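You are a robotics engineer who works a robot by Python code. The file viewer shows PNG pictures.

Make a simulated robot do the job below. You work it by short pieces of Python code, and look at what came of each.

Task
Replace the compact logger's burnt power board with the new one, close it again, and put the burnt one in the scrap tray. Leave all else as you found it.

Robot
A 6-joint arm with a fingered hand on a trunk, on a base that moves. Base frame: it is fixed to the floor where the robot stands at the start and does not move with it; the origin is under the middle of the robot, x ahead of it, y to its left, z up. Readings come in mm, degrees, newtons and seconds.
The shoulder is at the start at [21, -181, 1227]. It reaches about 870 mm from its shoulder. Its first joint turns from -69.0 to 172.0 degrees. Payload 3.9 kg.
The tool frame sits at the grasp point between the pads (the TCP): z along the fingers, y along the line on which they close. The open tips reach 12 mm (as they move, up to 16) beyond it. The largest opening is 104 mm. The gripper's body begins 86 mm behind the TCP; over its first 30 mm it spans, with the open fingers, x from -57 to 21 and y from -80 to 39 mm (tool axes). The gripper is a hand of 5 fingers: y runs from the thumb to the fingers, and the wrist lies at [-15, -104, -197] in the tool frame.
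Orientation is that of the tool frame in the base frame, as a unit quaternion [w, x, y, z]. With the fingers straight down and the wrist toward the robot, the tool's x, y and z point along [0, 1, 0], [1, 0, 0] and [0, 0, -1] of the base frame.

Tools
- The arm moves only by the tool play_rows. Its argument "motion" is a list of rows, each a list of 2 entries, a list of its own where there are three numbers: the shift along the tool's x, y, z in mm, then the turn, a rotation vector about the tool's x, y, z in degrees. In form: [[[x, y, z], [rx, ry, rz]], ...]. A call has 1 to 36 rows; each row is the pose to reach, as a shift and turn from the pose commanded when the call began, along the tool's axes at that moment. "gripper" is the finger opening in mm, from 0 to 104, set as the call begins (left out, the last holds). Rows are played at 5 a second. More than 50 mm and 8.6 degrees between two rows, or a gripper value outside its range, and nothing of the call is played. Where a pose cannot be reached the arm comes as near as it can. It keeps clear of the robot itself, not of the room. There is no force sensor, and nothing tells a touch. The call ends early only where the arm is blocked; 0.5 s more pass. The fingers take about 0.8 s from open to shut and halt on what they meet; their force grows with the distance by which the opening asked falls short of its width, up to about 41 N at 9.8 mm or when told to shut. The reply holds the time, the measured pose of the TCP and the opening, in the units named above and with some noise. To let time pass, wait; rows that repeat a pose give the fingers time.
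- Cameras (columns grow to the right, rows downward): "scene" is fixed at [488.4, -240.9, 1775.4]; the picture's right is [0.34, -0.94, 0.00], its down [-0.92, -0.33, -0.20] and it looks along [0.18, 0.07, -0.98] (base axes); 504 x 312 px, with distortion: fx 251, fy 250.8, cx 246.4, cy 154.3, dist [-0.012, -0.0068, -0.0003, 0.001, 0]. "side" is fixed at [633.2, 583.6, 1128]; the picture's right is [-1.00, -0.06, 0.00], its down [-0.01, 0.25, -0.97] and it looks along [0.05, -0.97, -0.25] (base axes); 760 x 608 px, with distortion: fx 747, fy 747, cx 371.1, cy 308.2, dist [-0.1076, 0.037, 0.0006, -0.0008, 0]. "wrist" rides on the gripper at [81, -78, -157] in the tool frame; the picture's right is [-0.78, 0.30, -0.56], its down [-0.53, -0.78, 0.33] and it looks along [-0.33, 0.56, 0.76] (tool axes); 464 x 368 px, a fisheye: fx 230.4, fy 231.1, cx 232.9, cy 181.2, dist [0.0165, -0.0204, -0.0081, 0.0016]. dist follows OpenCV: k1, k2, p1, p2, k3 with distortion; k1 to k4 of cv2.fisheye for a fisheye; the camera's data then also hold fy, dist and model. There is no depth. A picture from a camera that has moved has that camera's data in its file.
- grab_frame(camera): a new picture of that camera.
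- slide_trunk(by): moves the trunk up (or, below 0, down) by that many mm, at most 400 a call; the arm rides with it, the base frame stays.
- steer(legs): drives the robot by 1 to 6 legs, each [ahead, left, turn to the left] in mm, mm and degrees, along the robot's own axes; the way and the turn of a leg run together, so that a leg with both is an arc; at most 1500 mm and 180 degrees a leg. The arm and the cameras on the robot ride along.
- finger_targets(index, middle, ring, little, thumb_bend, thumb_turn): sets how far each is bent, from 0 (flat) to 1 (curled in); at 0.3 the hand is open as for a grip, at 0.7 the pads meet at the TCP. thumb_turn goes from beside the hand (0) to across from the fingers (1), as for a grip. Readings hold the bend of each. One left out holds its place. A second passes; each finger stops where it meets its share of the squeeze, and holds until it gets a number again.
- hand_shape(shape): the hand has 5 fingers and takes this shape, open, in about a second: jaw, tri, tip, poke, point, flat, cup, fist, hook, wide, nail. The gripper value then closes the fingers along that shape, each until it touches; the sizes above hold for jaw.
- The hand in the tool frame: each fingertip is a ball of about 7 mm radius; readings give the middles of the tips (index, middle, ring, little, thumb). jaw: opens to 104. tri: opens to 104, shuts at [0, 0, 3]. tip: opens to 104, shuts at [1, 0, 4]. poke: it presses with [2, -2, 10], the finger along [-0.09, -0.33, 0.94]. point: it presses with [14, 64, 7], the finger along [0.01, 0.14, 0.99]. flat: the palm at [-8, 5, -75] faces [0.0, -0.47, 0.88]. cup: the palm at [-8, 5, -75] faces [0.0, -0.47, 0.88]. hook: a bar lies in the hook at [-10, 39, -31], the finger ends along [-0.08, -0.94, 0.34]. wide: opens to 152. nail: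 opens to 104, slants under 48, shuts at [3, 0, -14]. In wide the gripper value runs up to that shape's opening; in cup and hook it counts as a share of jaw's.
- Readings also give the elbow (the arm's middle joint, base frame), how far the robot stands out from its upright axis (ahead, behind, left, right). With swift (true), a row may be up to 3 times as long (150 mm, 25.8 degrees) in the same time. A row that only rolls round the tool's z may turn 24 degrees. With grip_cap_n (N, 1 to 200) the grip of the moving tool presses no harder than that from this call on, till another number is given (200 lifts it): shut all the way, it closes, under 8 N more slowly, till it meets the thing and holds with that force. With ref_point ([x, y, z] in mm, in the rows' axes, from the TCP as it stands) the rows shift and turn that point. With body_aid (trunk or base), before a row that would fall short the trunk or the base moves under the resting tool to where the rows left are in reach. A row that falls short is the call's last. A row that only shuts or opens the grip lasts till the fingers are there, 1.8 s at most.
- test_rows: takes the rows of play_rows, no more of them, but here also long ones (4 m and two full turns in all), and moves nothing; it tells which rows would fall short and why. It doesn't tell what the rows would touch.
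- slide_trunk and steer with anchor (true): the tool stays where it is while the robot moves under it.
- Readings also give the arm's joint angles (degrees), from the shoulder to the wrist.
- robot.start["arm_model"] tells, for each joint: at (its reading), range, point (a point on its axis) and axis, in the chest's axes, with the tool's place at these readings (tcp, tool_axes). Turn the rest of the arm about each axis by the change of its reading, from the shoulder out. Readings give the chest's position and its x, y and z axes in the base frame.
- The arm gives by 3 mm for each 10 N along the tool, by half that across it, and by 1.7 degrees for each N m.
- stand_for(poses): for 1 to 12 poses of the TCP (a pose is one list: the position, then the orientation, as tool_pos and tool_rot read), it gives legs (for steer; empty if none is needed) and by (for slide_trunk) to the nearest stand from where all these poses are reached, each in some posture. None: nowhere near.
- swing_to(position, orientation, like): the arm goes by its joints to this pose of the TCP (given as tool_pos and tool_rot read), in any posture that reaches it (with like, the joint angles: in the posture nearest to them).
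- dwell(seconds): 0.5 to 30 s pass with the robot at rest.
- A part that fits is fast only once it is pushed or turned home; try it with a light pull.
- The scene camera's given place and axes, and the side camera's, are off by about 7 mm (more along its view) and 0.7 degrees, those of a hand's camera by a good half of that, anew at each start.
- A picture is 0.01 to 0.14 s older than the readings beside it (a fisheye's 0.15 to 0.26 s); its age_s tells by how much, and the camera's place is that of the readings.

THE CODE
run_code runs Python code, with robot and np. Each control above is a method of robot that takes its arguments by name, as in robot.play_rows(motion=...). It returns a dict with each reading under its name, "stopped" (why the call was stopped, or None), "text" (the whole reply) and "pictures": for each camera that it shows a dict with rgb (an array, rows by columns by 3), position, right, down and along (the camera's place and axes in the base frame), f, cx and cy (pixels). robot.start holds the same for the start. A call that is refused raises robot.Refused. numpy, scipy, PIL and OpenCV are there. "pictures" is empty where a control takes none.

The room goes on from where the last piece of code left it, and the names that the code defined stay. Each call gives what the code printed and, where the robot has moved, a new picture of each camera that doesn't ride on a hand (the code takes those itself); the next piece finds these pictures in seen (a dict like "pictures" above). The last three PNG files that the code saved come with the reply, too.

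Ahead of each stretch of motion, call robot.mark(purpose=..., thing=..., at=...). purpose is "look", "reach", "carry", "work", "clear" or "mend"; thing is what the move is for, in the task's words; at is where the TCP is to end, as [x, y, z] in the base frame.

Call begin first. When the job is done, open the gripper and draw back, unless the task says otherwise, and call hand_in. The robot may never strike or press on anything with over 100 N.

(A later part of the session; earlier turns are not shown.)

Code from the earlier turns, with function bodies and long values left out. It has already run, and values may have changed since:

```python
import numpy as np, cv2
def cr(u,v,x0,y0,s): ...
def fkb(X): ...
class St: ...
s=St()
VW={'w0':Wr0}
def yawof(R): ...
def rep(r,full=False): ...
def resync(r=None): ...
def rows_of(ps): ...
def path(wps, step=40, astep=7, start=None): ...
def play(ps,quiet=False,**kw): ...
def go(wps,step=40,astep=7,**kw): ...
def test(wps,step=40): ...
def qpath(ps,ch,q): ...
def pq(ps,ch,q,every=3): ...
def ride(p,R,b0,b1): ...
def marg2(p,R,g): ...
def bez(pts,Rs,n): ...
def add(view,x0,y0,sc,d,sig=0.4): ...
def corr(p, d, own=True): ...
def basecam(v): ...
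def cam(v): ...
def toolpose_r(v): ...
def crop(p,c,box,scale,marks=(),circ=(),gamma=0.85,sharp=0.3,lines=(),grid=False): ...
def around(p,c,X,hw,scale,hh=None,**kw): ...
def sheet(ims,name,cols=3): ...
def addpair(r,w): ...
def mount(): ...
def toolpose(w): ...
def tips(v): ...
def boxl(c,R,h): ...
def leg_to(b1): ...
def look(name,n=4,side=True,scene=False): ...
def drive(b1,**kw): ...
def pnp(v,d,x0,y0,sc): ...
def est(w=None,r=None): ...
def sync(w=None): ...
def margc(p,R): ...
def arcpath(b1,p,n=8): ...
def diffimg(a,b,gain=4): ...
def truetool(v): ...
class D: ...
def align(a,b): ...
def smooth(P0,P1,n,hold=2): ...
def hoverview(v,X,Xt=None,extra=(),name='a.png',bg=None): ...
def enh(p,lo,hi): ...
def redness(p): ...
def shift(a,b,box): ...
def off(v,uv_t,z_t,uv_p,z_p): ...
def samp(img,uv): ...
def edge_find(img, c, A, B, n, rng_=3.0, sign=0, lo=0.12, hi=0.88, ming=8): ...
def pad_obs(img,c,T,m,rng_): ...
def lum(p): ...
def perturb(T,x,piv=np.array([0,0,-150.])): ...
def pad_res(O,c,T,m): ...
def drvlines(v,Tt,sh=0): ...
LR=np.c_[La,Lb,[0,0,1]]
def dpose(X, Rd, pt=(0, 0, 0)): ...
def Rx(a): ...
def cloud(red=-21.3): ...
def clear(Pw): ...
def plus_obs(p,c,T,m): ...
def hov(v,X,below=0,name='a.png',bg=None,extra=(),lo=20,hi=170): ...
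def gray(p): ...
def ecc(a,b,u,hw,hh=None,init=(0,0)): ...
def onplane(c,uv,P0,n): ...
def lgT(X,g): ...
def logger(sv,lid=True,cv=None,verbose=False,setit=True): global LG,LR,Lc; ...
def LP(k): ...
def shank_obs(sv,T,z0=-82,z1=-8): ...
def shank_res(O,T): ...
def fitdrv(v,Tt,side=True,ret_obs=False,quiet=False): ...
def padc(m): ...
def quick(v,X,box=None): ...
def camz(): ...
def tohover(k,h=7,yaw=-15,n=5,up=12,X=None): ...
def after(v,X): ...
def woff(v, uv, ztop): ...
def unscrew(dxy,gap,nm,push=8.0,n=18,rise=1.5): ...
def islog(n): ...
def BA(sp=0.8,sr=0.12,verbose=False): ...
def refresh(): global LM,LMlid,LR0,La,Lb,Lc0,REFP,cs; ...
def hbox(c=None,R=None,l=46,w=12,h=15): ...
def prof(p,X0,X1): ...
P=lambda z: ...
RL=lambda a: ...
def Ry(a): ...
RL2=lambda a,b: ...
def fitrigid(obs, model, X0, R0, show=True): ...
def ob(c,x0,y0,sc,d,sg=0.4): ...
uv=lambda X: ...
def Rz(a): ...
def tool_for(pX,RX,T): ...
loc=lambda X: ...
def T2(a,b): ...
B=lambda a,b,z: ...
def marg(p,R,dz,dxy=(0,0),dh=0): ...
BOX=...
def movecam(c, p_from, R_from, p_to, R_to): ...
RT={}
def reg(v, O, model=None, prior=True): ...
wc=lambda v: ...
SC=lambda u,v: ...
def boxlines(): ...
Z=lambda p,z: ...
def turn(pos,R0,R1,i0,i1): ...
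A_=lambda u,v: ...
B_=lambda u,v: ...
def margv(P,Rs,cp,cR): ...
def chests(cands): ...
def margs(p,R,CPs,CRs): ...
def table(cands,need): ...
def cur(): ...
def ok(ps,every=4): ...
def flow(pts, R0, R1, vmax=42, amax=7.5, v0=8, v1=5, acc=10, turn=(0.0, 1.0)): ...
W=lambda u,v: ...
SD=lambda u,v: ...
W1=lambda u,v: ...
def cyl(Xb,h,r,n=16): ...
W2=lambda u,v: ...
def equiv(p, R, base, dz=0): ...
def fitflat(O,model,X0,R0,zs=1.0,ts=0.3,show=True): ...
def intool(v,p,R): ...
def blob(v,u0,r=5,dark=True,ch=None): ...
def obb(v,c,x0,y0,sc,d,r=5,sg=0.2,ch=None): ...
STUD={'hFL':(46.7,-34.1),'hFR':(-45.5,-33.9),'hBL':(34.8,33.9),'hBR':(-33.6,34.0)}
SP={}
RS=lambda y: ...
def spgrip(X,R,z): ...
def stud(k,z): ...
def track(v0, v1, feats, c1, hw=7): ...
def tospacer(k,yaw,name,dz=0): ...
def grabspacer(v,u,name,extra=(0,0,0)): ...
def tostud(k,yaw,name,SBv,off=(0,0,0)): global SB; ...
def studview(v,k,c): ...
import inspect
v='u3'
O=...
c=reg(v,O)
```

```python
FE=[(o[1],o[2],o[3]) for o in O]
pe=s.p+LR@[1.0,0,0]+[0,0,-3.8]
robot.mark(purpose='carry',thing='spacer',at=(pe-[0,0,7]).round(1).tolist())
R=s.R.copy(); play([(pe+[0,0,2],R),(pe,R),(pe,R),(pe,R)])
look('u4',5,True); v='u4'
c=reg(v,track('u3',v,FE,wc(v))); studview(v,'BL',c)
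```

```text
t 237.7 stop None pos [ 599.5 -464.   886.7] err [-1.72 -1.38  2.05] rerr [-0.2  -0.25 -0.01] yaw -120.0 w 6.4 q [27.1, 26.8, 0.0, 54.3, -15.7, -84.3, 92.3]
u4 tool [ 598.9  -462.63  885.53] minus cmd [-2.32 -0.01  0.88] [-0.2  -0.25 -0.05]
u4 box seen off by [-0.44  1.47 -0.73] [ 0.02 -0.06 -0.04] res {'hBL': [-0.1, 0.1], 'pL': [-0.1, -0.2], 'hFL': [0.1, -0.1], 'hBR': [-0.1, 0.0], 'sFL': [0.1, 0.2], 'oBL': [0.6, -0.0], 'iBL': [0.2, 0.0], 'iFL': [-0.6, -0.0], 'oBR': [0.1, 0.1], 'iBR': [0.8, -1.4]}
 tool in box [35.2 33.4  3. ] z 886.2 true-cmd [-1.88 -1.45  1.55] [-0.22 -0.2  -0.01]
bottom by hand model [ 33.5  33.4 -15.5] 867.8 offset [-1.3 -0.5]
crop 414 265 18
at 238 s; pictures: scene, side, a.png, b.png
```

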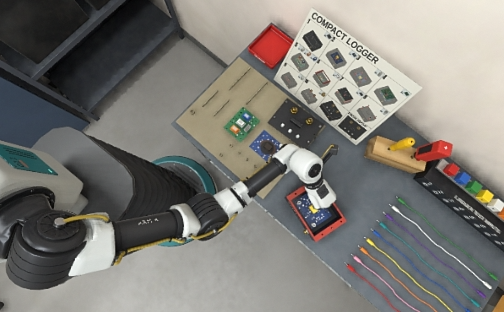

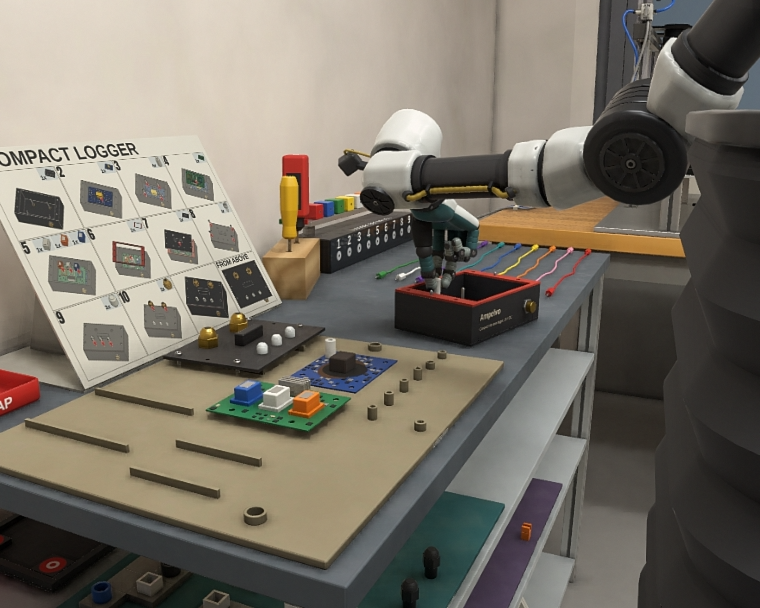

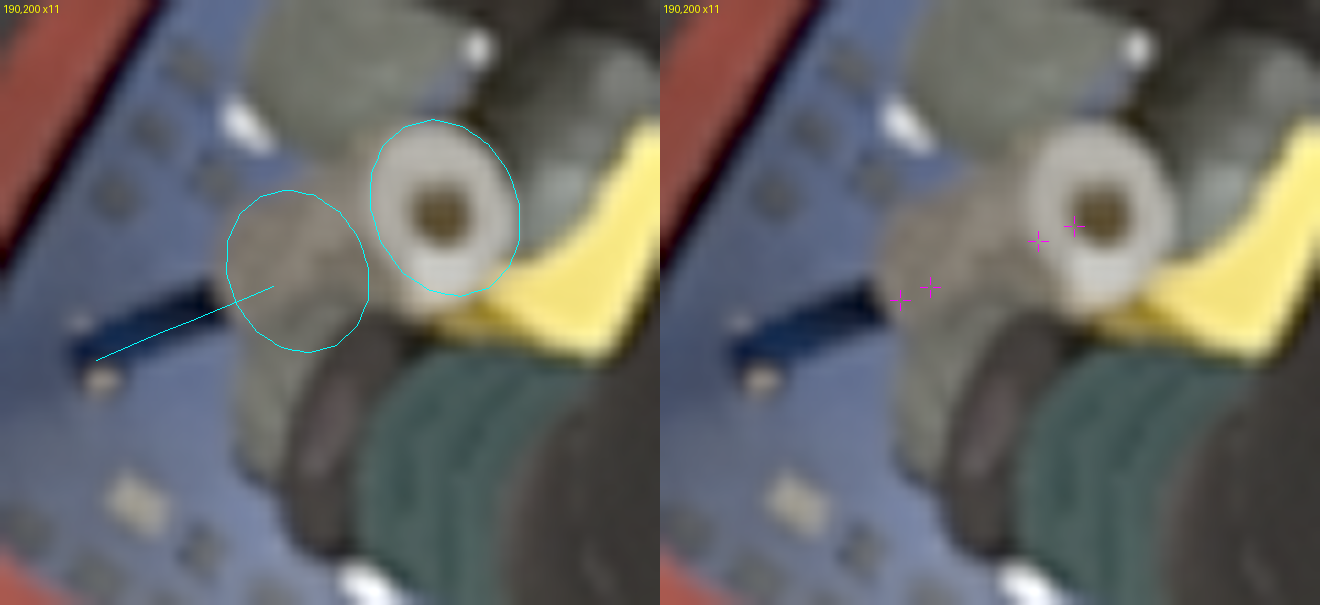

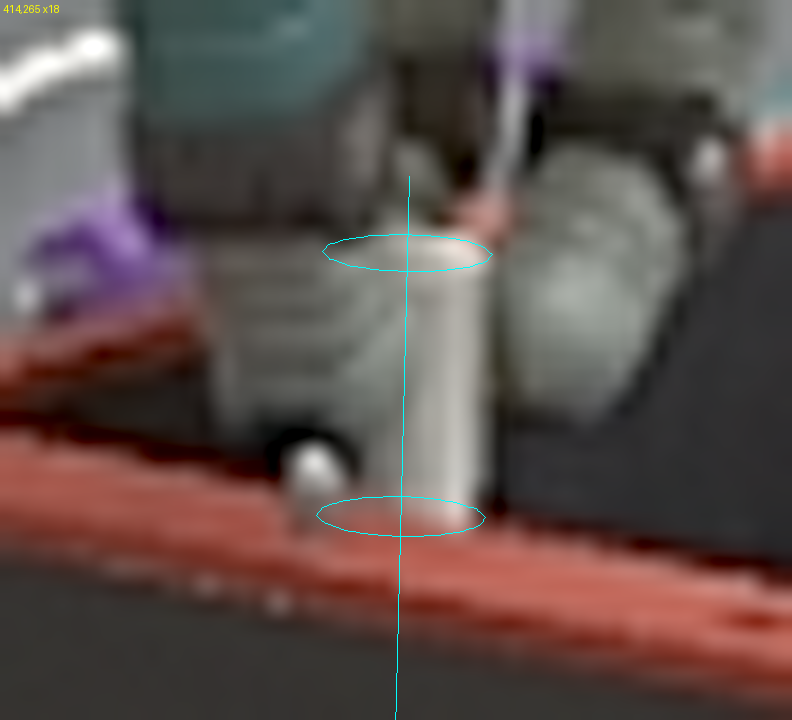

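```python
pe=s.p+LR@[0.5,0.2,0]+[0,0,-7.5]
robot.mark(purpose='carry',thing='spacer',at=pe.round(1).tolist())
R=s.R.copy(); play([(pe+[0,0,5],R),(pe+[0,0,2.5],R),(pe,R),(pe,R),(pe,R)])
look('u5',5,True); v='u5'
c=reg(v,track('u3',v,FE,wc(v))); studview(v,'BL',c)
```

```text
t 238.8 stop None pos [ 600.3 -463.3  878. ] err [-1.39 -0.95  0.85] rerr [-0.2  -0.25 -0.01] yaw -120.0 w 6.4 q [27.5, 26.3, 0.0, 52.3, -16.2, -82.9, 92.8]
u5 tool [ 601.27 -462.66  878.29] minus cmd [-0.42 -0.31  1.14] [-0.22 -0.28 -0.02]
u5 box seen off by [ 1.72  0.53 -1.02] [ 0.04  0.08 -0.01] res {'hBR': [-0.2, 0.0], 'sFL': [0.0, 0.1], 'oBL': [0.4, -0.1], 'iBL': [0.0, 0.0], 'iFL': [-0.5, 0.0], 'oBR': [0.1, -0.0], 'iBR': [0.6, -1.4]}
 tool in box [36.  33.  -3.8] z 879.4 true-cmd [-2.13 -0.83  2.22] [-0.26 -0.35 -0.  ]
bottom by hand model [ 34.3  33.1 -22.3] 860.9 offset [-0.5 -0.8]
crop 414 265 18
at 239 s; pictures: scene, side, a.png, b.png
```

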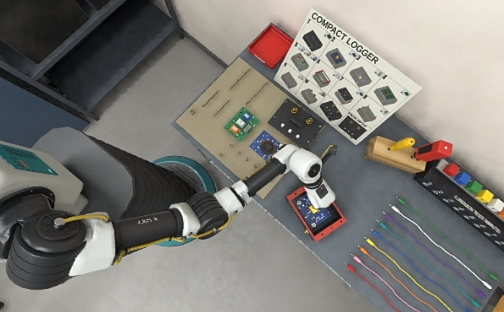

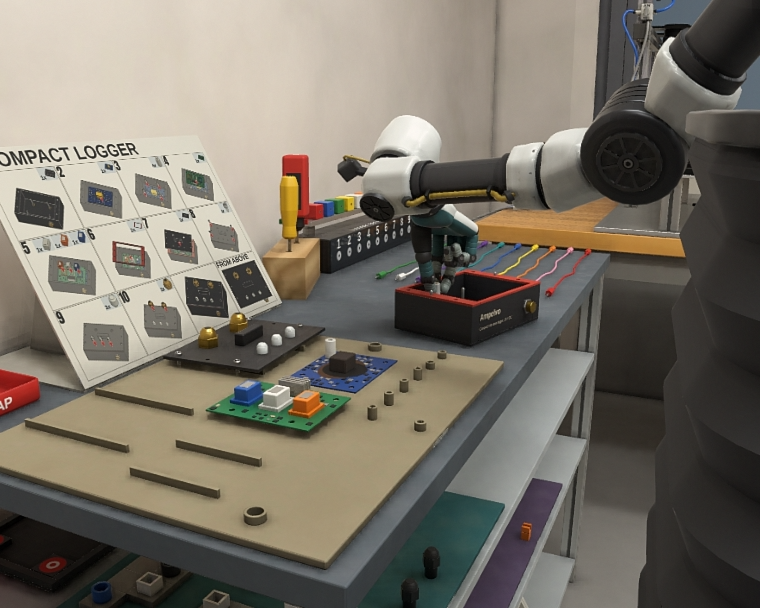

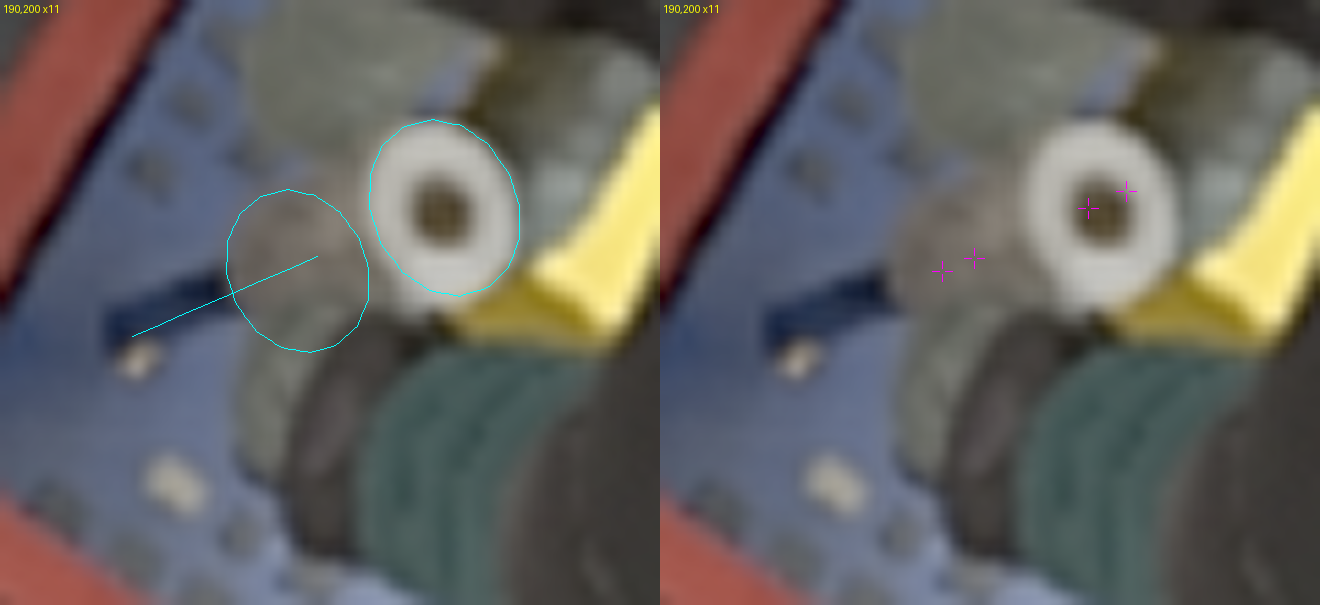

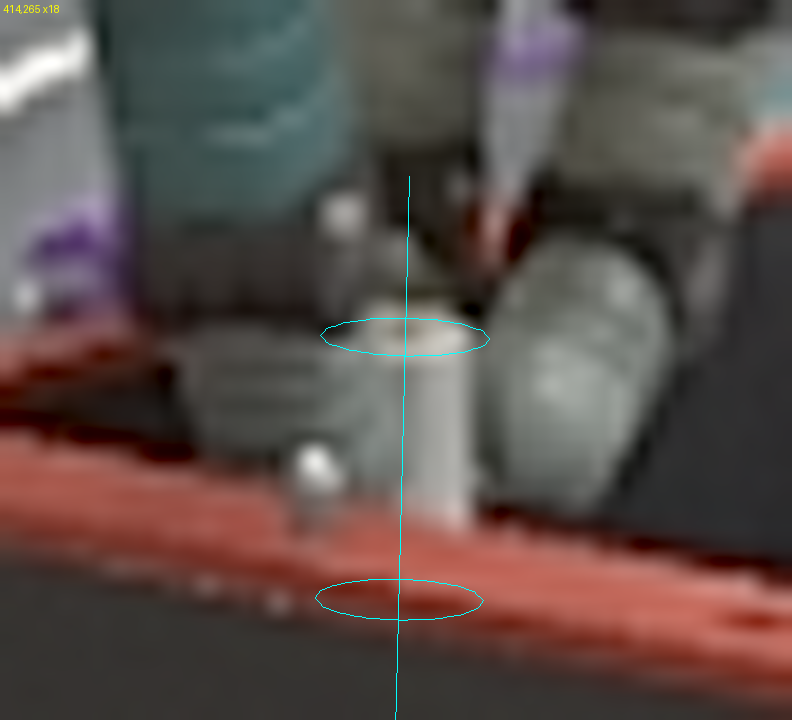

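```python
robot.mark(purpose='clear',thing='spacer',at=s.p.round(1).tolist())
R=s.R.copy(); pe=s.p-[0,0,1.5]; play([(pe,R)]*4,gripper=14)
look('u6',5,True); v='u6'
c=reg(v,track('u3',v,FE,wc(v)))
crop(VW[v],c,(170,180,270,270),10,gamma=0.7,lines=cyl(stud('BL',833),21.8,6.7)).save('a.png')
```

```text
t 239.7 stop None pos [ 601.4 -463.1  876.6] err [-0.29 -0.75  0.95] rerr [-0.2  -0.25 -0.01] yaw -120.0 w 11.7 q [27.6, 26.2, 0.0, 52.0, -16.4, -82.6, 92.9]
u6 tool [ 600.65 -462.82  876.65] minus cmd [-1.04 -0.47  0.99] [-0.14 -0.28 -0.08]
u6 box seen off by [ 0.18  0.63 -0.66] [ 0.13 -0.11 -0.09] res {'hBL': [-0.2, 0.3], 'pL': [-0.1, -0.2], 'hFL': [0.1, -0.1], 'hBR': [-0.0, 0.1], 'oBL': [0.8, -0.1], 'iBL': [0.1, 0.1], 'iFL': [-0.2, 0.1], 'oBR': [0.2, -0.1], 'iBR': [0.8, -1.5]}
 tool in box [36.4 33.8 -6. ] z 877.2 true-cmd [-1.25 -1.04  1.53] [-0.27 -0.16  0.01]
at 240 s; pictures: scene, side, a.png
```

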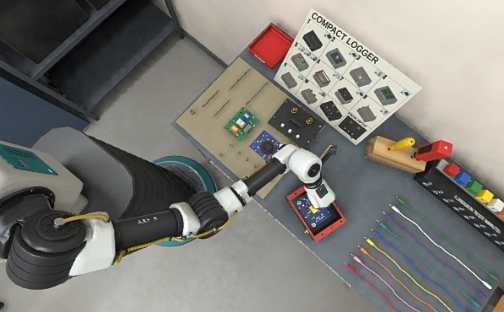

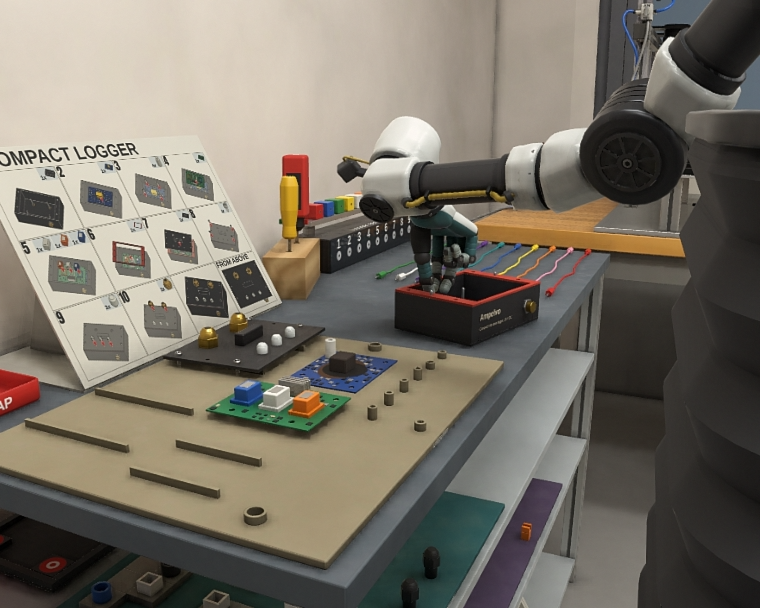

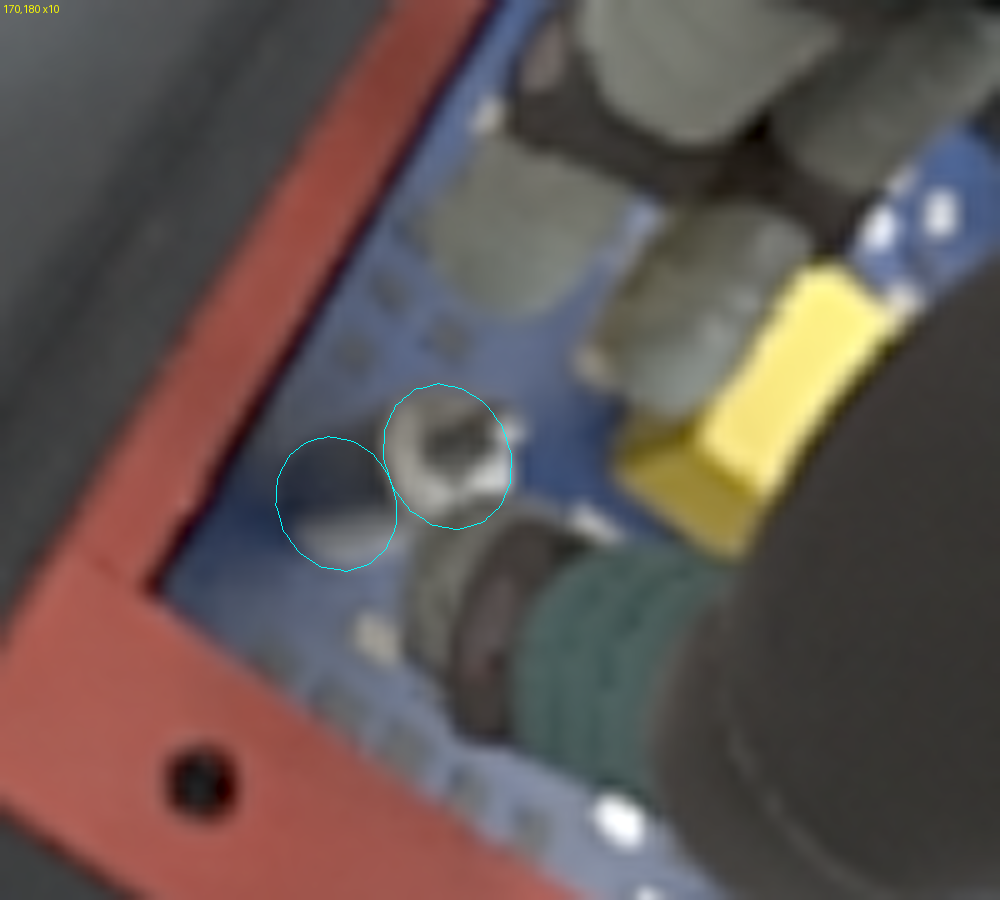

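```python
tospacer('BR',-100,'v1')
```

```text
min margin 24 end q [ 27.   4.  60. -36. -82.  85.] max dq 4.0 every row is in reach
t 240.5 stop None pos [ 600.  -464.   898.8] err [-1.69 -1.65  0.8 ] rerr [-0.2  -0.25 -0.01] yaw -120.0 w 11.8 q [26.7, 27.4, 0.0, 57.0, -15.0, -86.6, 91.4]
t 243.0 stop None pos [ 734.9 -284.   866.7] err [ 2.32 -1.31  0.2 ] rerr [-0.07  0.06  0.13] yaw -99.9 w 25.5 q [26.6, 3.6, 0.0, 60.8, -35.8, -82.6, 85.1]
v1 tool [ 734.   -282.45  867.06] minus cmd [1.43 0.24 0.56] [-0.1  -0.04  0.13]
crop 290 303 12
crop 282 176 14
at 243 s; pictures: scene, side, a.png, b.png, c.png
```

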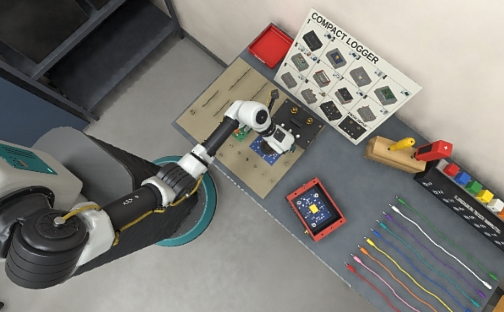

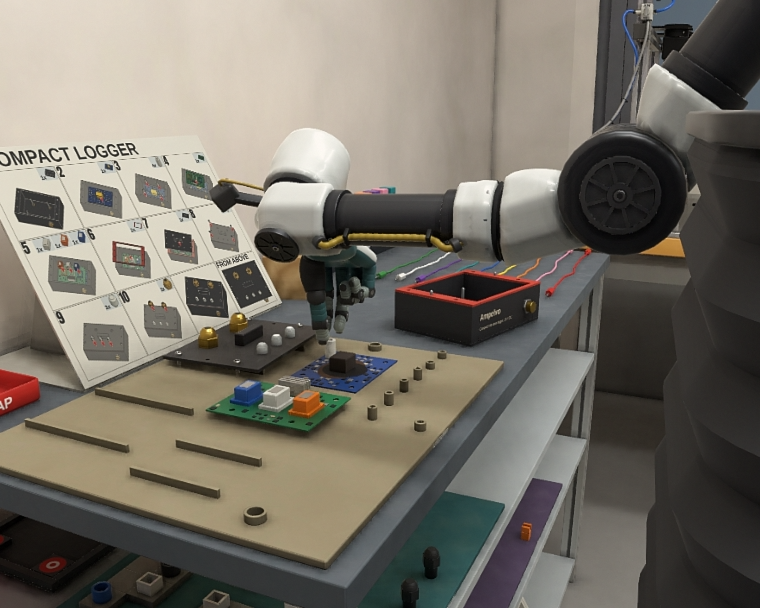

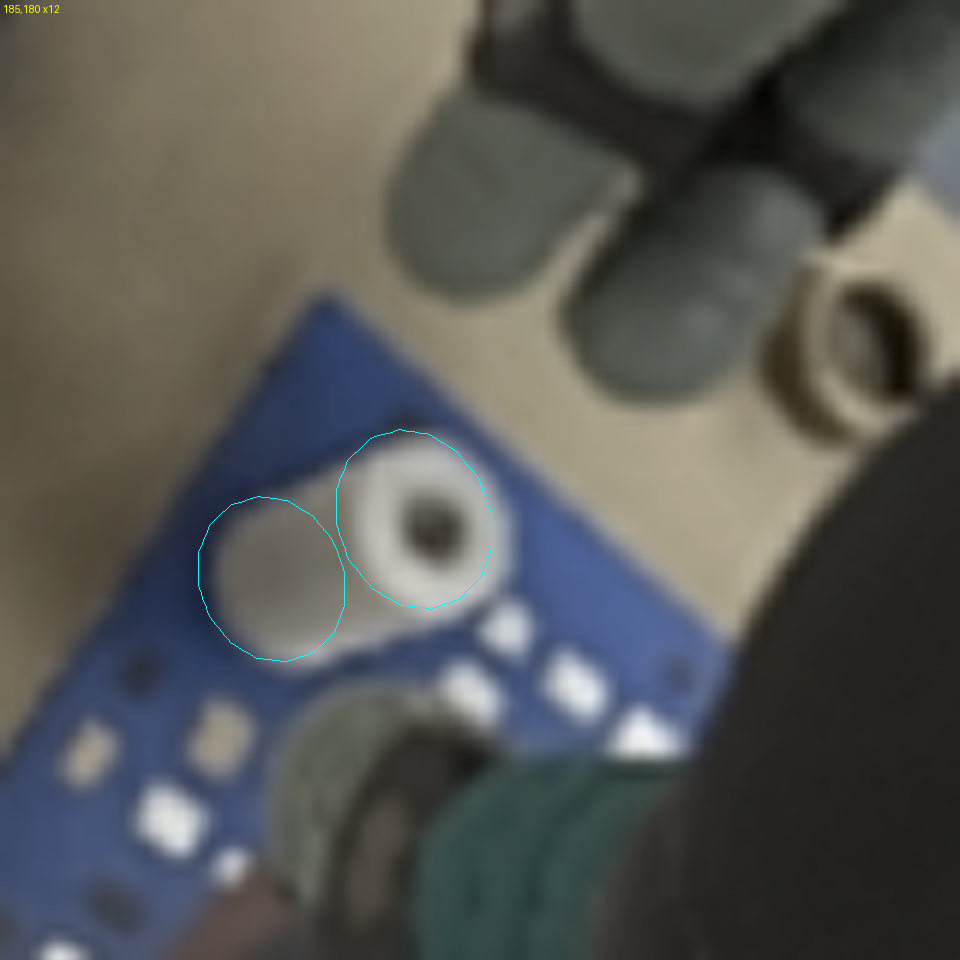

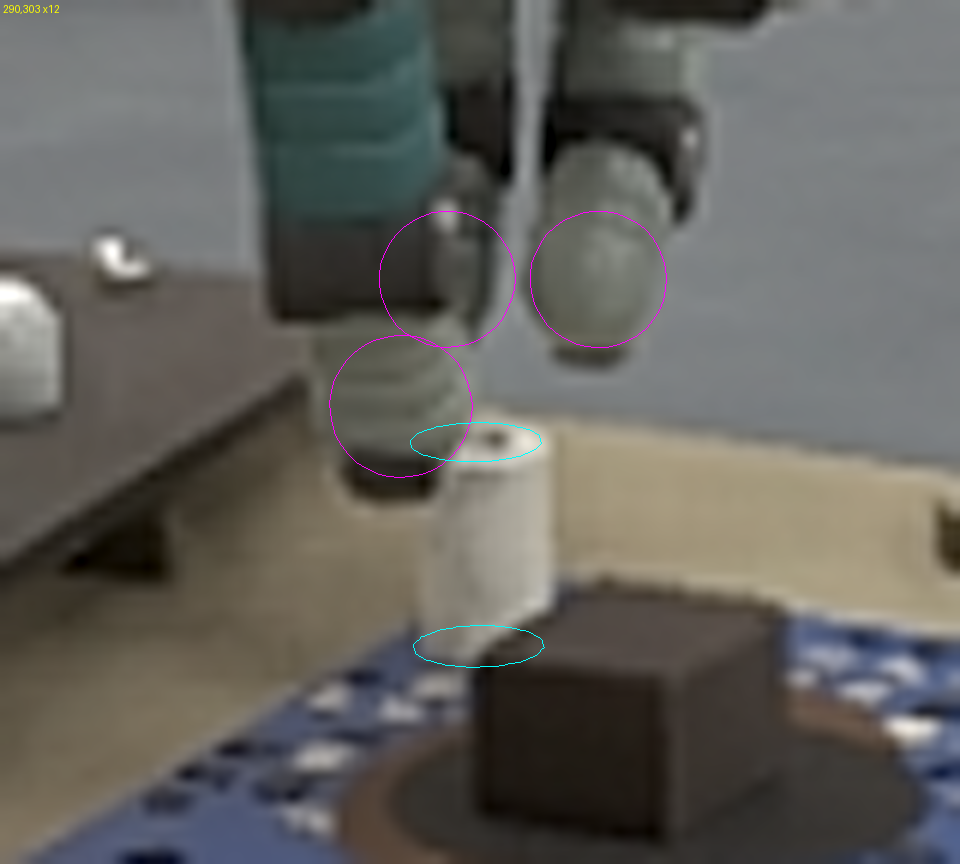

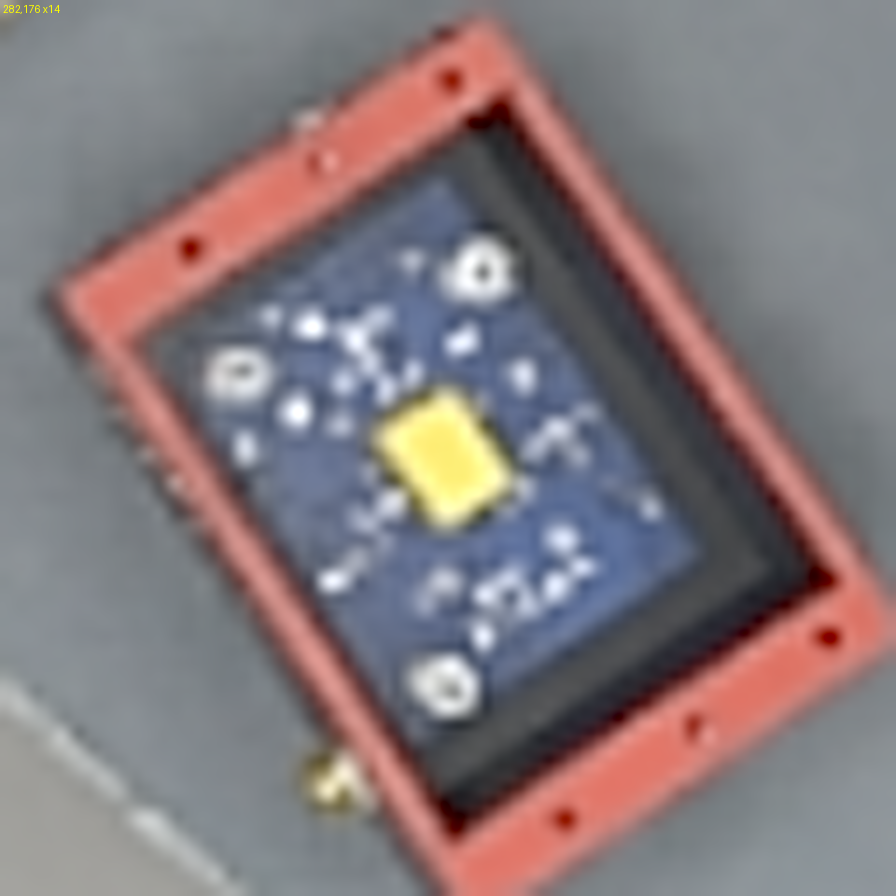

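```python
grabspacer('v1',cr(433,529,185,180,12),'v2')
```

```text
spacer in tool [-2.2  1.8 15.1]
t 244.0 stop None pos [ 732.2 -284.   849.3] err [ 1.41 -1.25  0.68] rerr [-0.07  0.06  0.13] yaw -99.9 w 25.5 q [26.4, 3.7, 0.0, 57.9, -36.0, -80.0, 86.9]
v2a tool [ 732.05 -283.68  849.7 ] minus cmd [ 1.27 -0.93  1.08] [ 0.06 -0.02  0.22]
t 246.0 stop None pos [ 730.7 -284.2  851. ] err [-0.09 -1.45  2.38] rerr [ 0.04 -0.06  0.25] yaw -99.8 w 6.4 q [26.4, 3.7, 0.0, 57.9, -36.0, -80.1, 86.9]
t 247.1 stop None pos [ 731.2 -283.9  876. ] err [ 0.41 -1.15  1.38] rerr [ 0.04 -0.06  0.25] yaw -99.8 w 5.9 q [26.2, 3.9, 0.0, 63.2, -35.3, -84.1, 83.8]
[[9.2, 10.1, 3.3], [-9.3, 9.9, 3.7], [-24.9, -5.5, -58.3], [-35.4, -8.2, -63.6], [0.5, -10.8, 3.2]]
v2 tool [ 731.62 -285.1   875.27] minus cmd [ 0.83 -2.36  0.65] [0.03 0.06 0.19]
crop 303 290 16
at 247 s; pictures: scene, side, a.png, b.png
```

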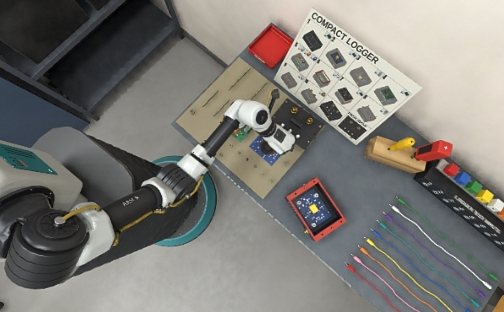

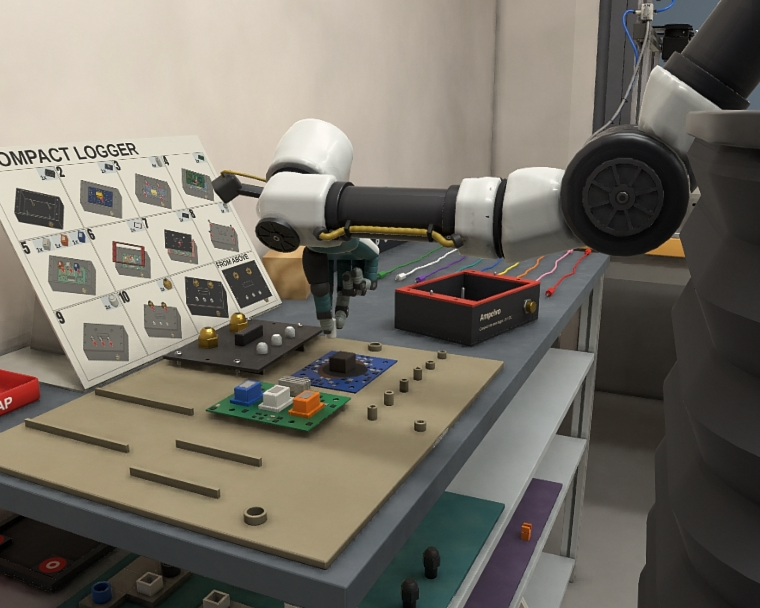

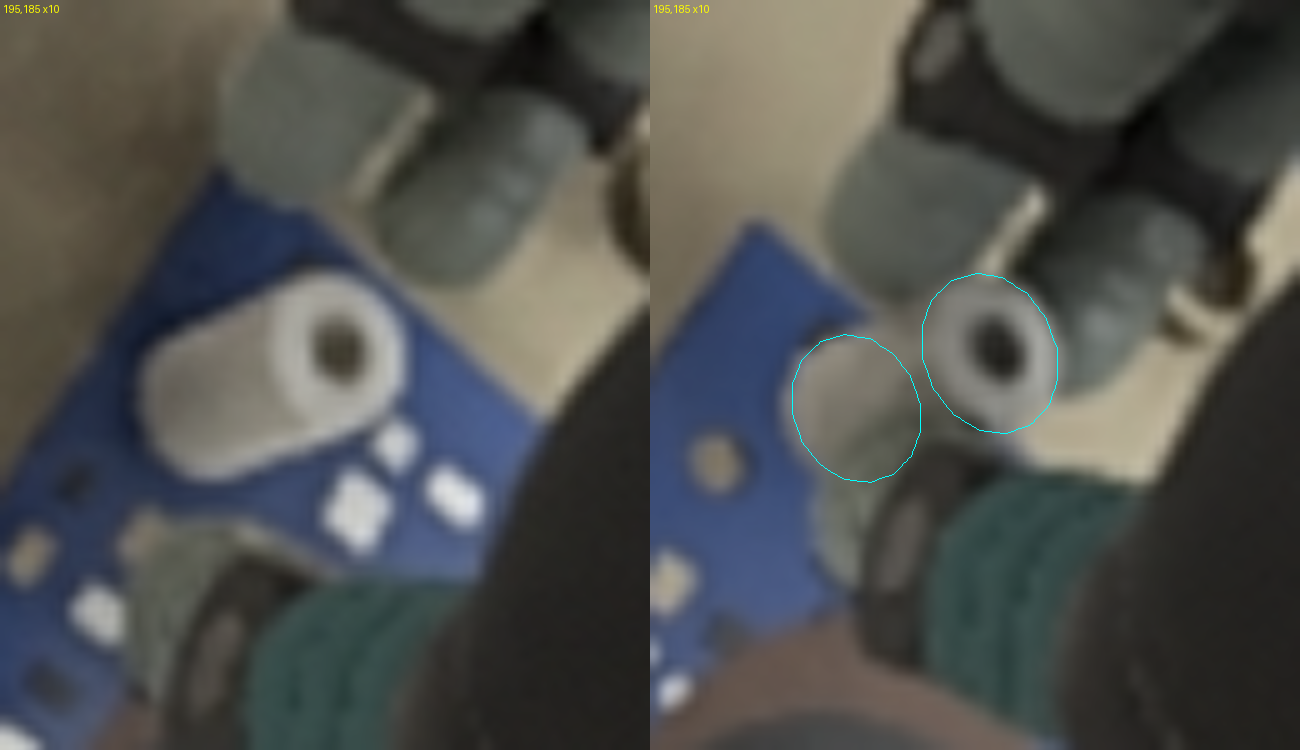

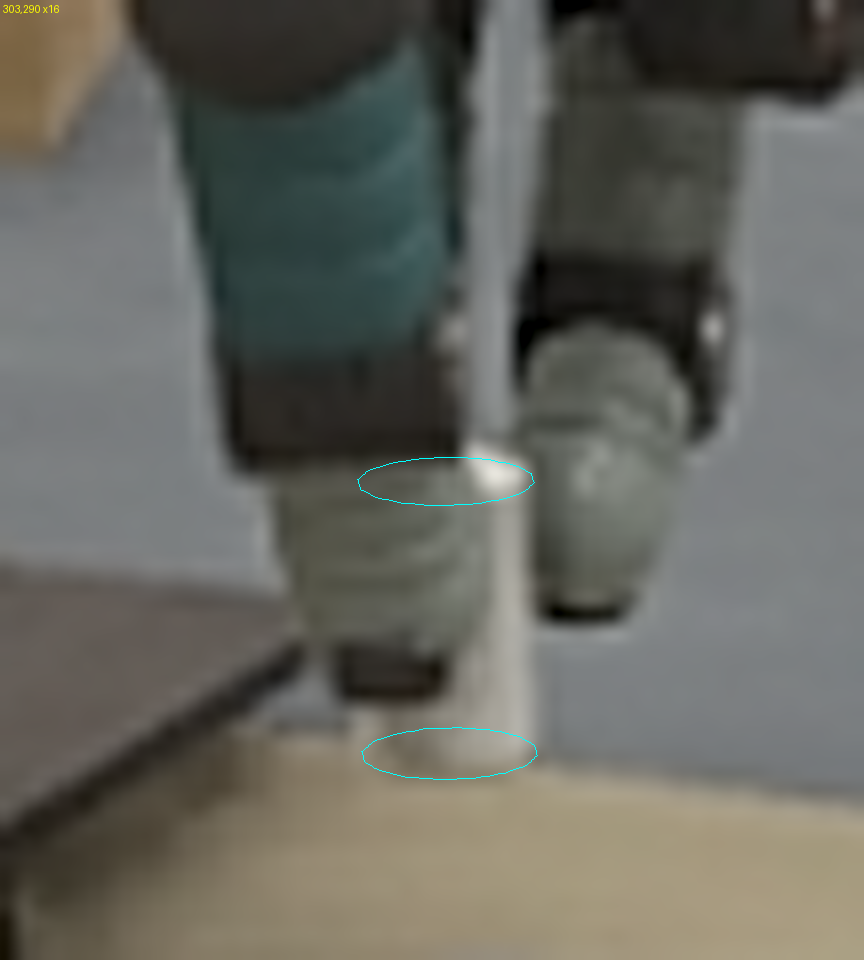

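```python
tostud('BR',-118,'v3',(0,0.6,19.4),off=(1.2,1.0,0))
```

```text
[([255.0, 26.0], 892), ([235.0, 26.0], 910), ([201.0, 27.0], 922), ([162.0, 28.0], 929), ([122.0, 30.0], 933), ([82.0, 31.0], 934), ([44.0, 32.0], 932), ([13.0, 33.0], 927), ([-11.0, 34.0], 919), ([-26.0, 34.0], 907), ([-30.0, 34.0], 895), ([-31.0, 34.0], 888)]
min margin 22 end q [ 28.  33.  44. -11. -74.  88.] max dq 5.0 every row is in reach
t 250.1 stop None pos [ 557.9 -516.6  887.3] err [-1.44 -0.04 -1.07] rerr [-0.32 -0.3   0.1 ] yaw -117.9 w 5.3 q [26.1, 33.4, 0.0, 50.1, -9.8, -77.2, 88.1]
v3 tool [ 558.47 -516.58  886.53] minus cmd [-0.87 -0.02 -1.84] [-0.27 -0.29  0.28]
crop 435 253 16
at 250 s; pictures: scene, side, a.png, b.png
```

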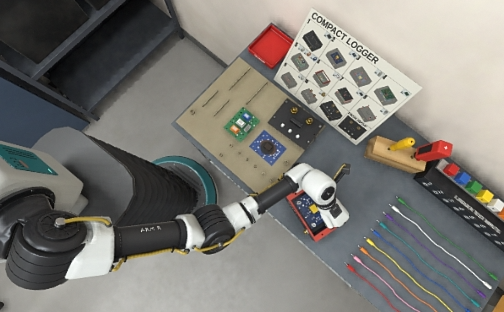

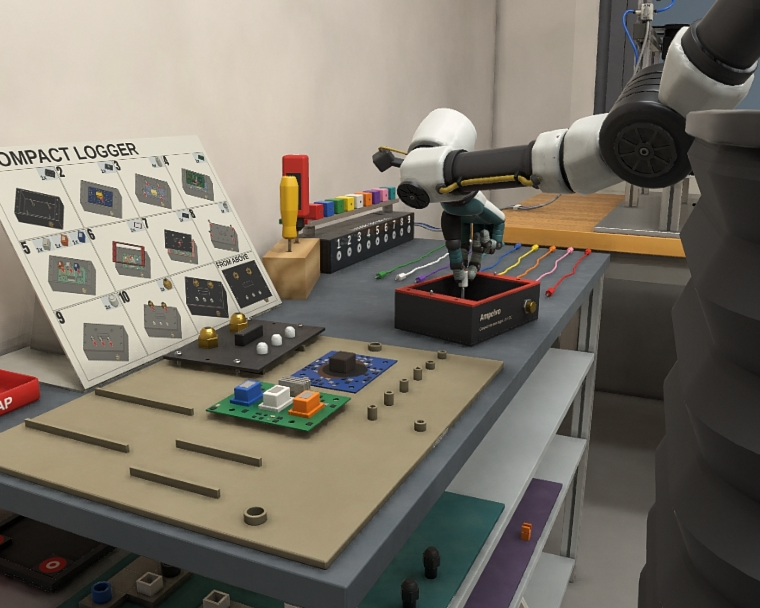

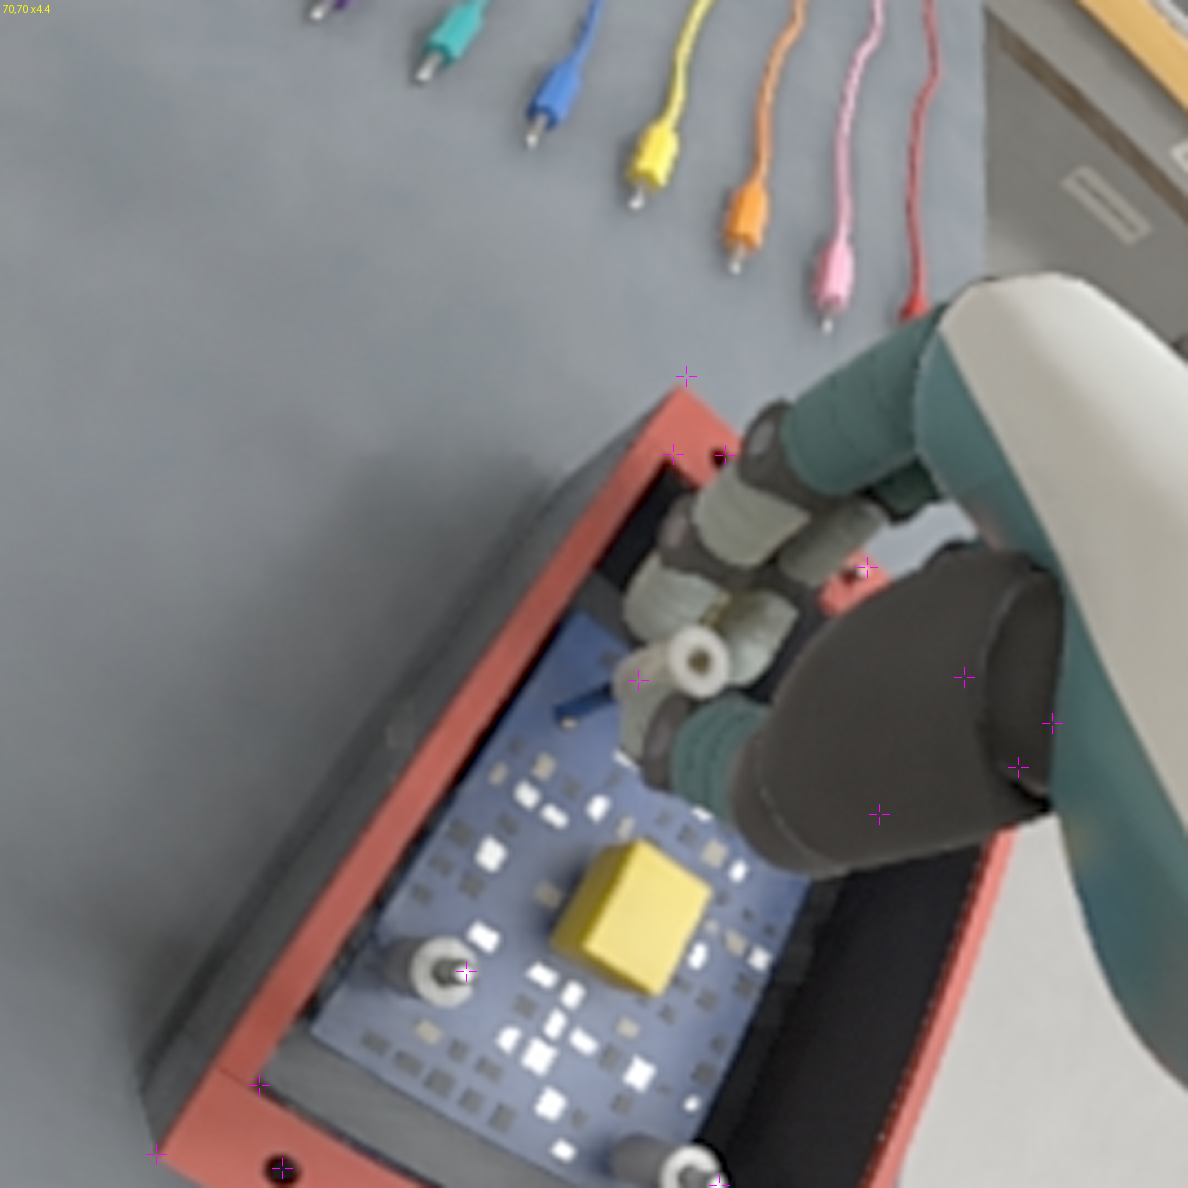

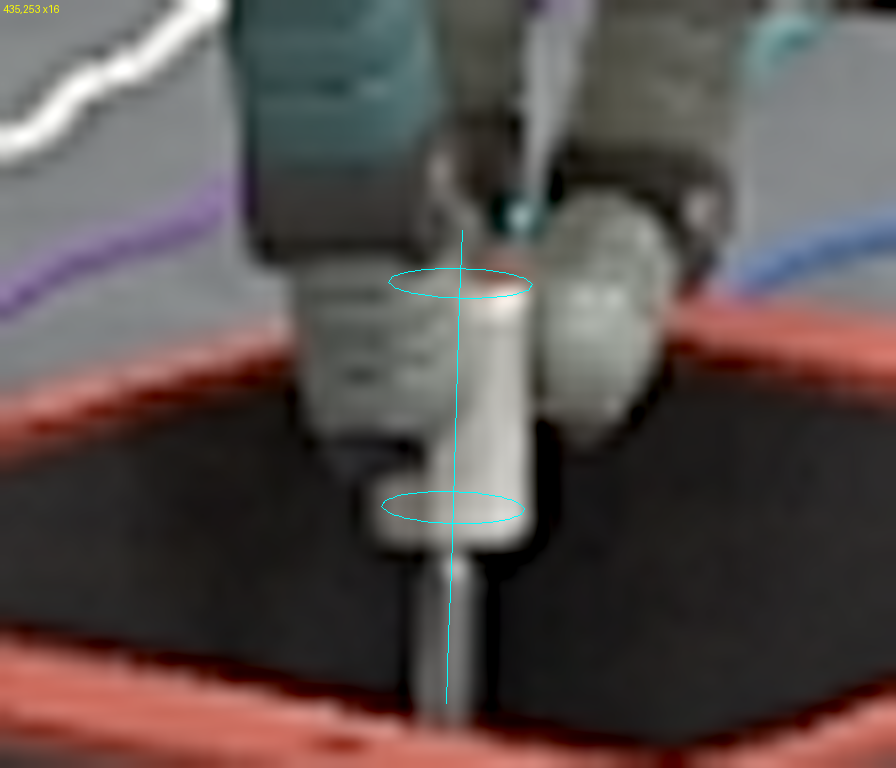

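```python
v='v3';c=wc(v)
O=ob(c,70,70,4.4,{'hBL':(282,1170),'hBR':(719,457),'pR':(862,571),'sBL':(461,973),'sFL':(715,1186)},0.3)+ob(c,70,70,4.4,{'oBL':(156,1156),'iBL':(259,1087),'oBR':(682,381),'iBR':(670,460)},0.7)
FE=[(o[1],o[2],o[3]) for o in O]
c=reg(v,O); studview(v,'BR',c)
```

```text
v3 box seen off by [ 0.17  0.34 -1.51] [-0.04 -0.17  0.13] res {'hBL': [-0.3, -0.1], 'hBR': [0.3, 0.5], 'pR': [-0.1, -0.2], 'sBL': [0.5, 0.3], 'sFL': [0.1, -0.2], 'oBL': [-0.1, 0.1], 'iBL': [-0.3, 0.0], 'oBR': [-0.2, -0.1], 'iBR': [-0.4, -0.3]}
 tool in box [-31.8  33.4   4.8] z 888.0 true-cmd [-1.13 -0.38 -0.38] [-0.23 -0.12  0.14]
bottom by hand model [-33.1  33.8 -14.6] 868.6 offset [ 0.5 -0.2]
crop 441 257 18
at 250 s; pictures: a.png, b.png
```

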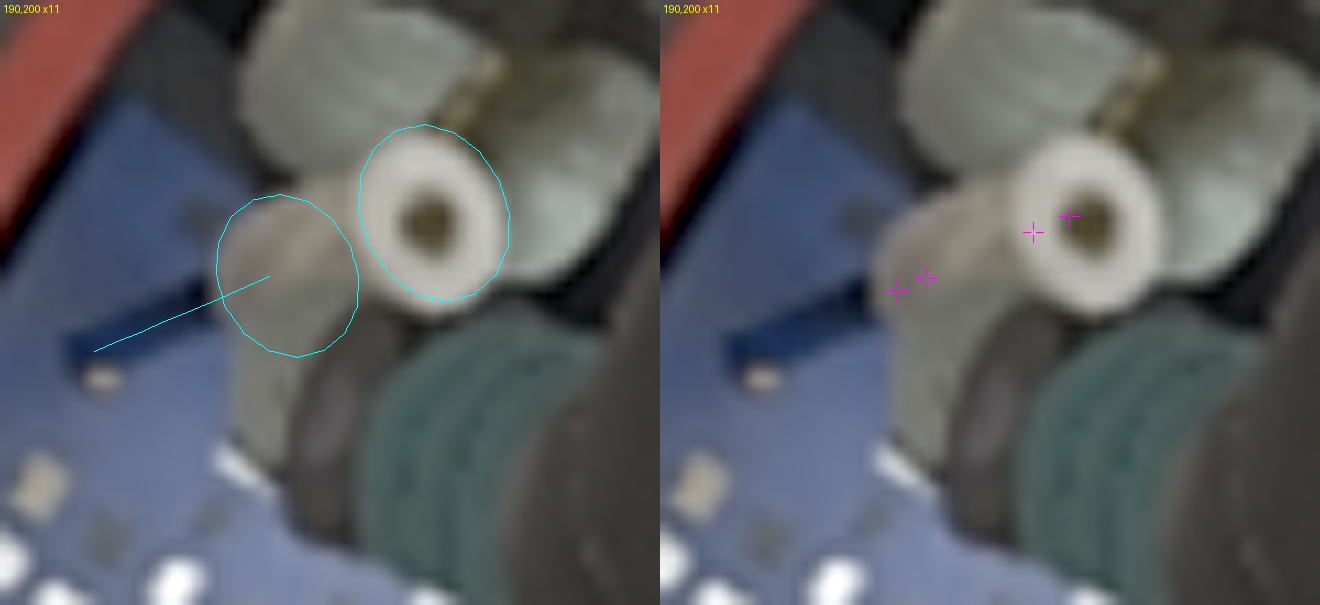

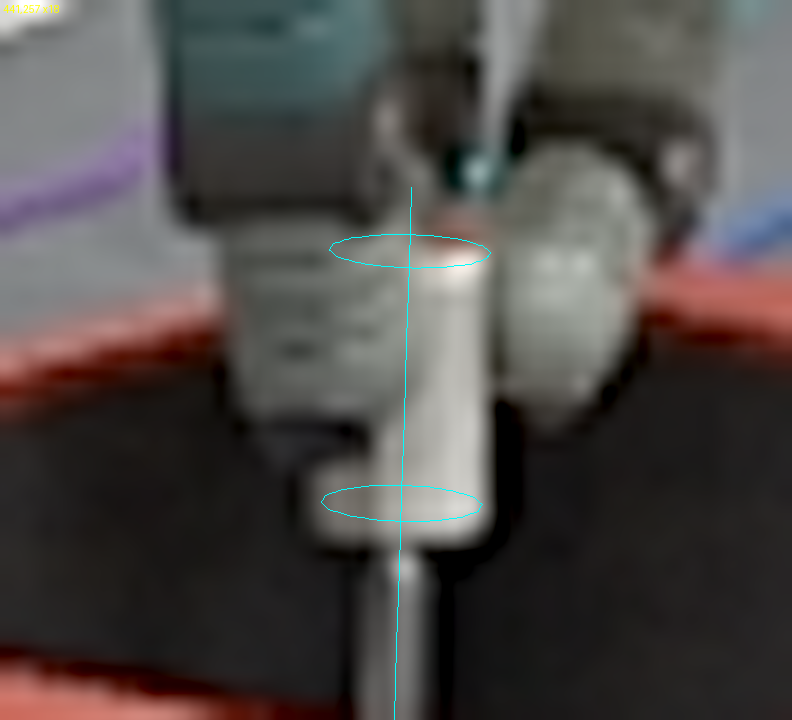

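```python
pe=s.p+[0.4,-0.1,-8.0]
robot.mark(purpose='carry',thing='spacer',at=pe.round(1).tolist())
R=s.R.copy(); play([(pe+[0,0,5.5],R),(pe+[0,0,3],R),(pe,R),(pe,R),(pe,R)])
look('v4',5,True); v='v4'
c=reg(v,track('v3',v,FE,wc(v))); studview(v,'BR',c)
```

```text
t 251.2 stop None pos [ 558.8 -518.7  880.1] err [-0.94 -2.04 -0.27] rerr [-0.43 -0.27  0.24] yaw -117.8 w 5.3 q [26.7, 32.9, 0.0, 48.0, -10.5, -75.5, 88.4]
v4 tool [ 557.15 -517.94  880.12] minus cmd [-2.59 -1.28 -0.25] [-0.34 -0.31  0.26]
v4 box seen off by [-0.52 -0.66 -0.76] [-0.01 -0.29  0.21] res {'hBL': [-0.3, -0.1], 'pR': [0.2, 0.1], 'sBL': [0.5, 0.3], 'sFL': [0.0, -0.3], 'oBL': [-0.2, 0.1], 'iBL': [-0.2, -0.0], 'oBR': [-0.6, 0.2], 'iBR': [-0.4, -0.2]}
 tool in box [-32.5  33.1  -2.4] z 880.8 true-cmd [-2.25 -0.64  0.48] [-0.33 -0.02  0.05]
bottom by hand model [-33.9  33.4 -21.7] 861.5 offset [-0.3 -0.6]
crop 441 257 18
at 251 s; pictures: scene, side, a.png, b.png
```

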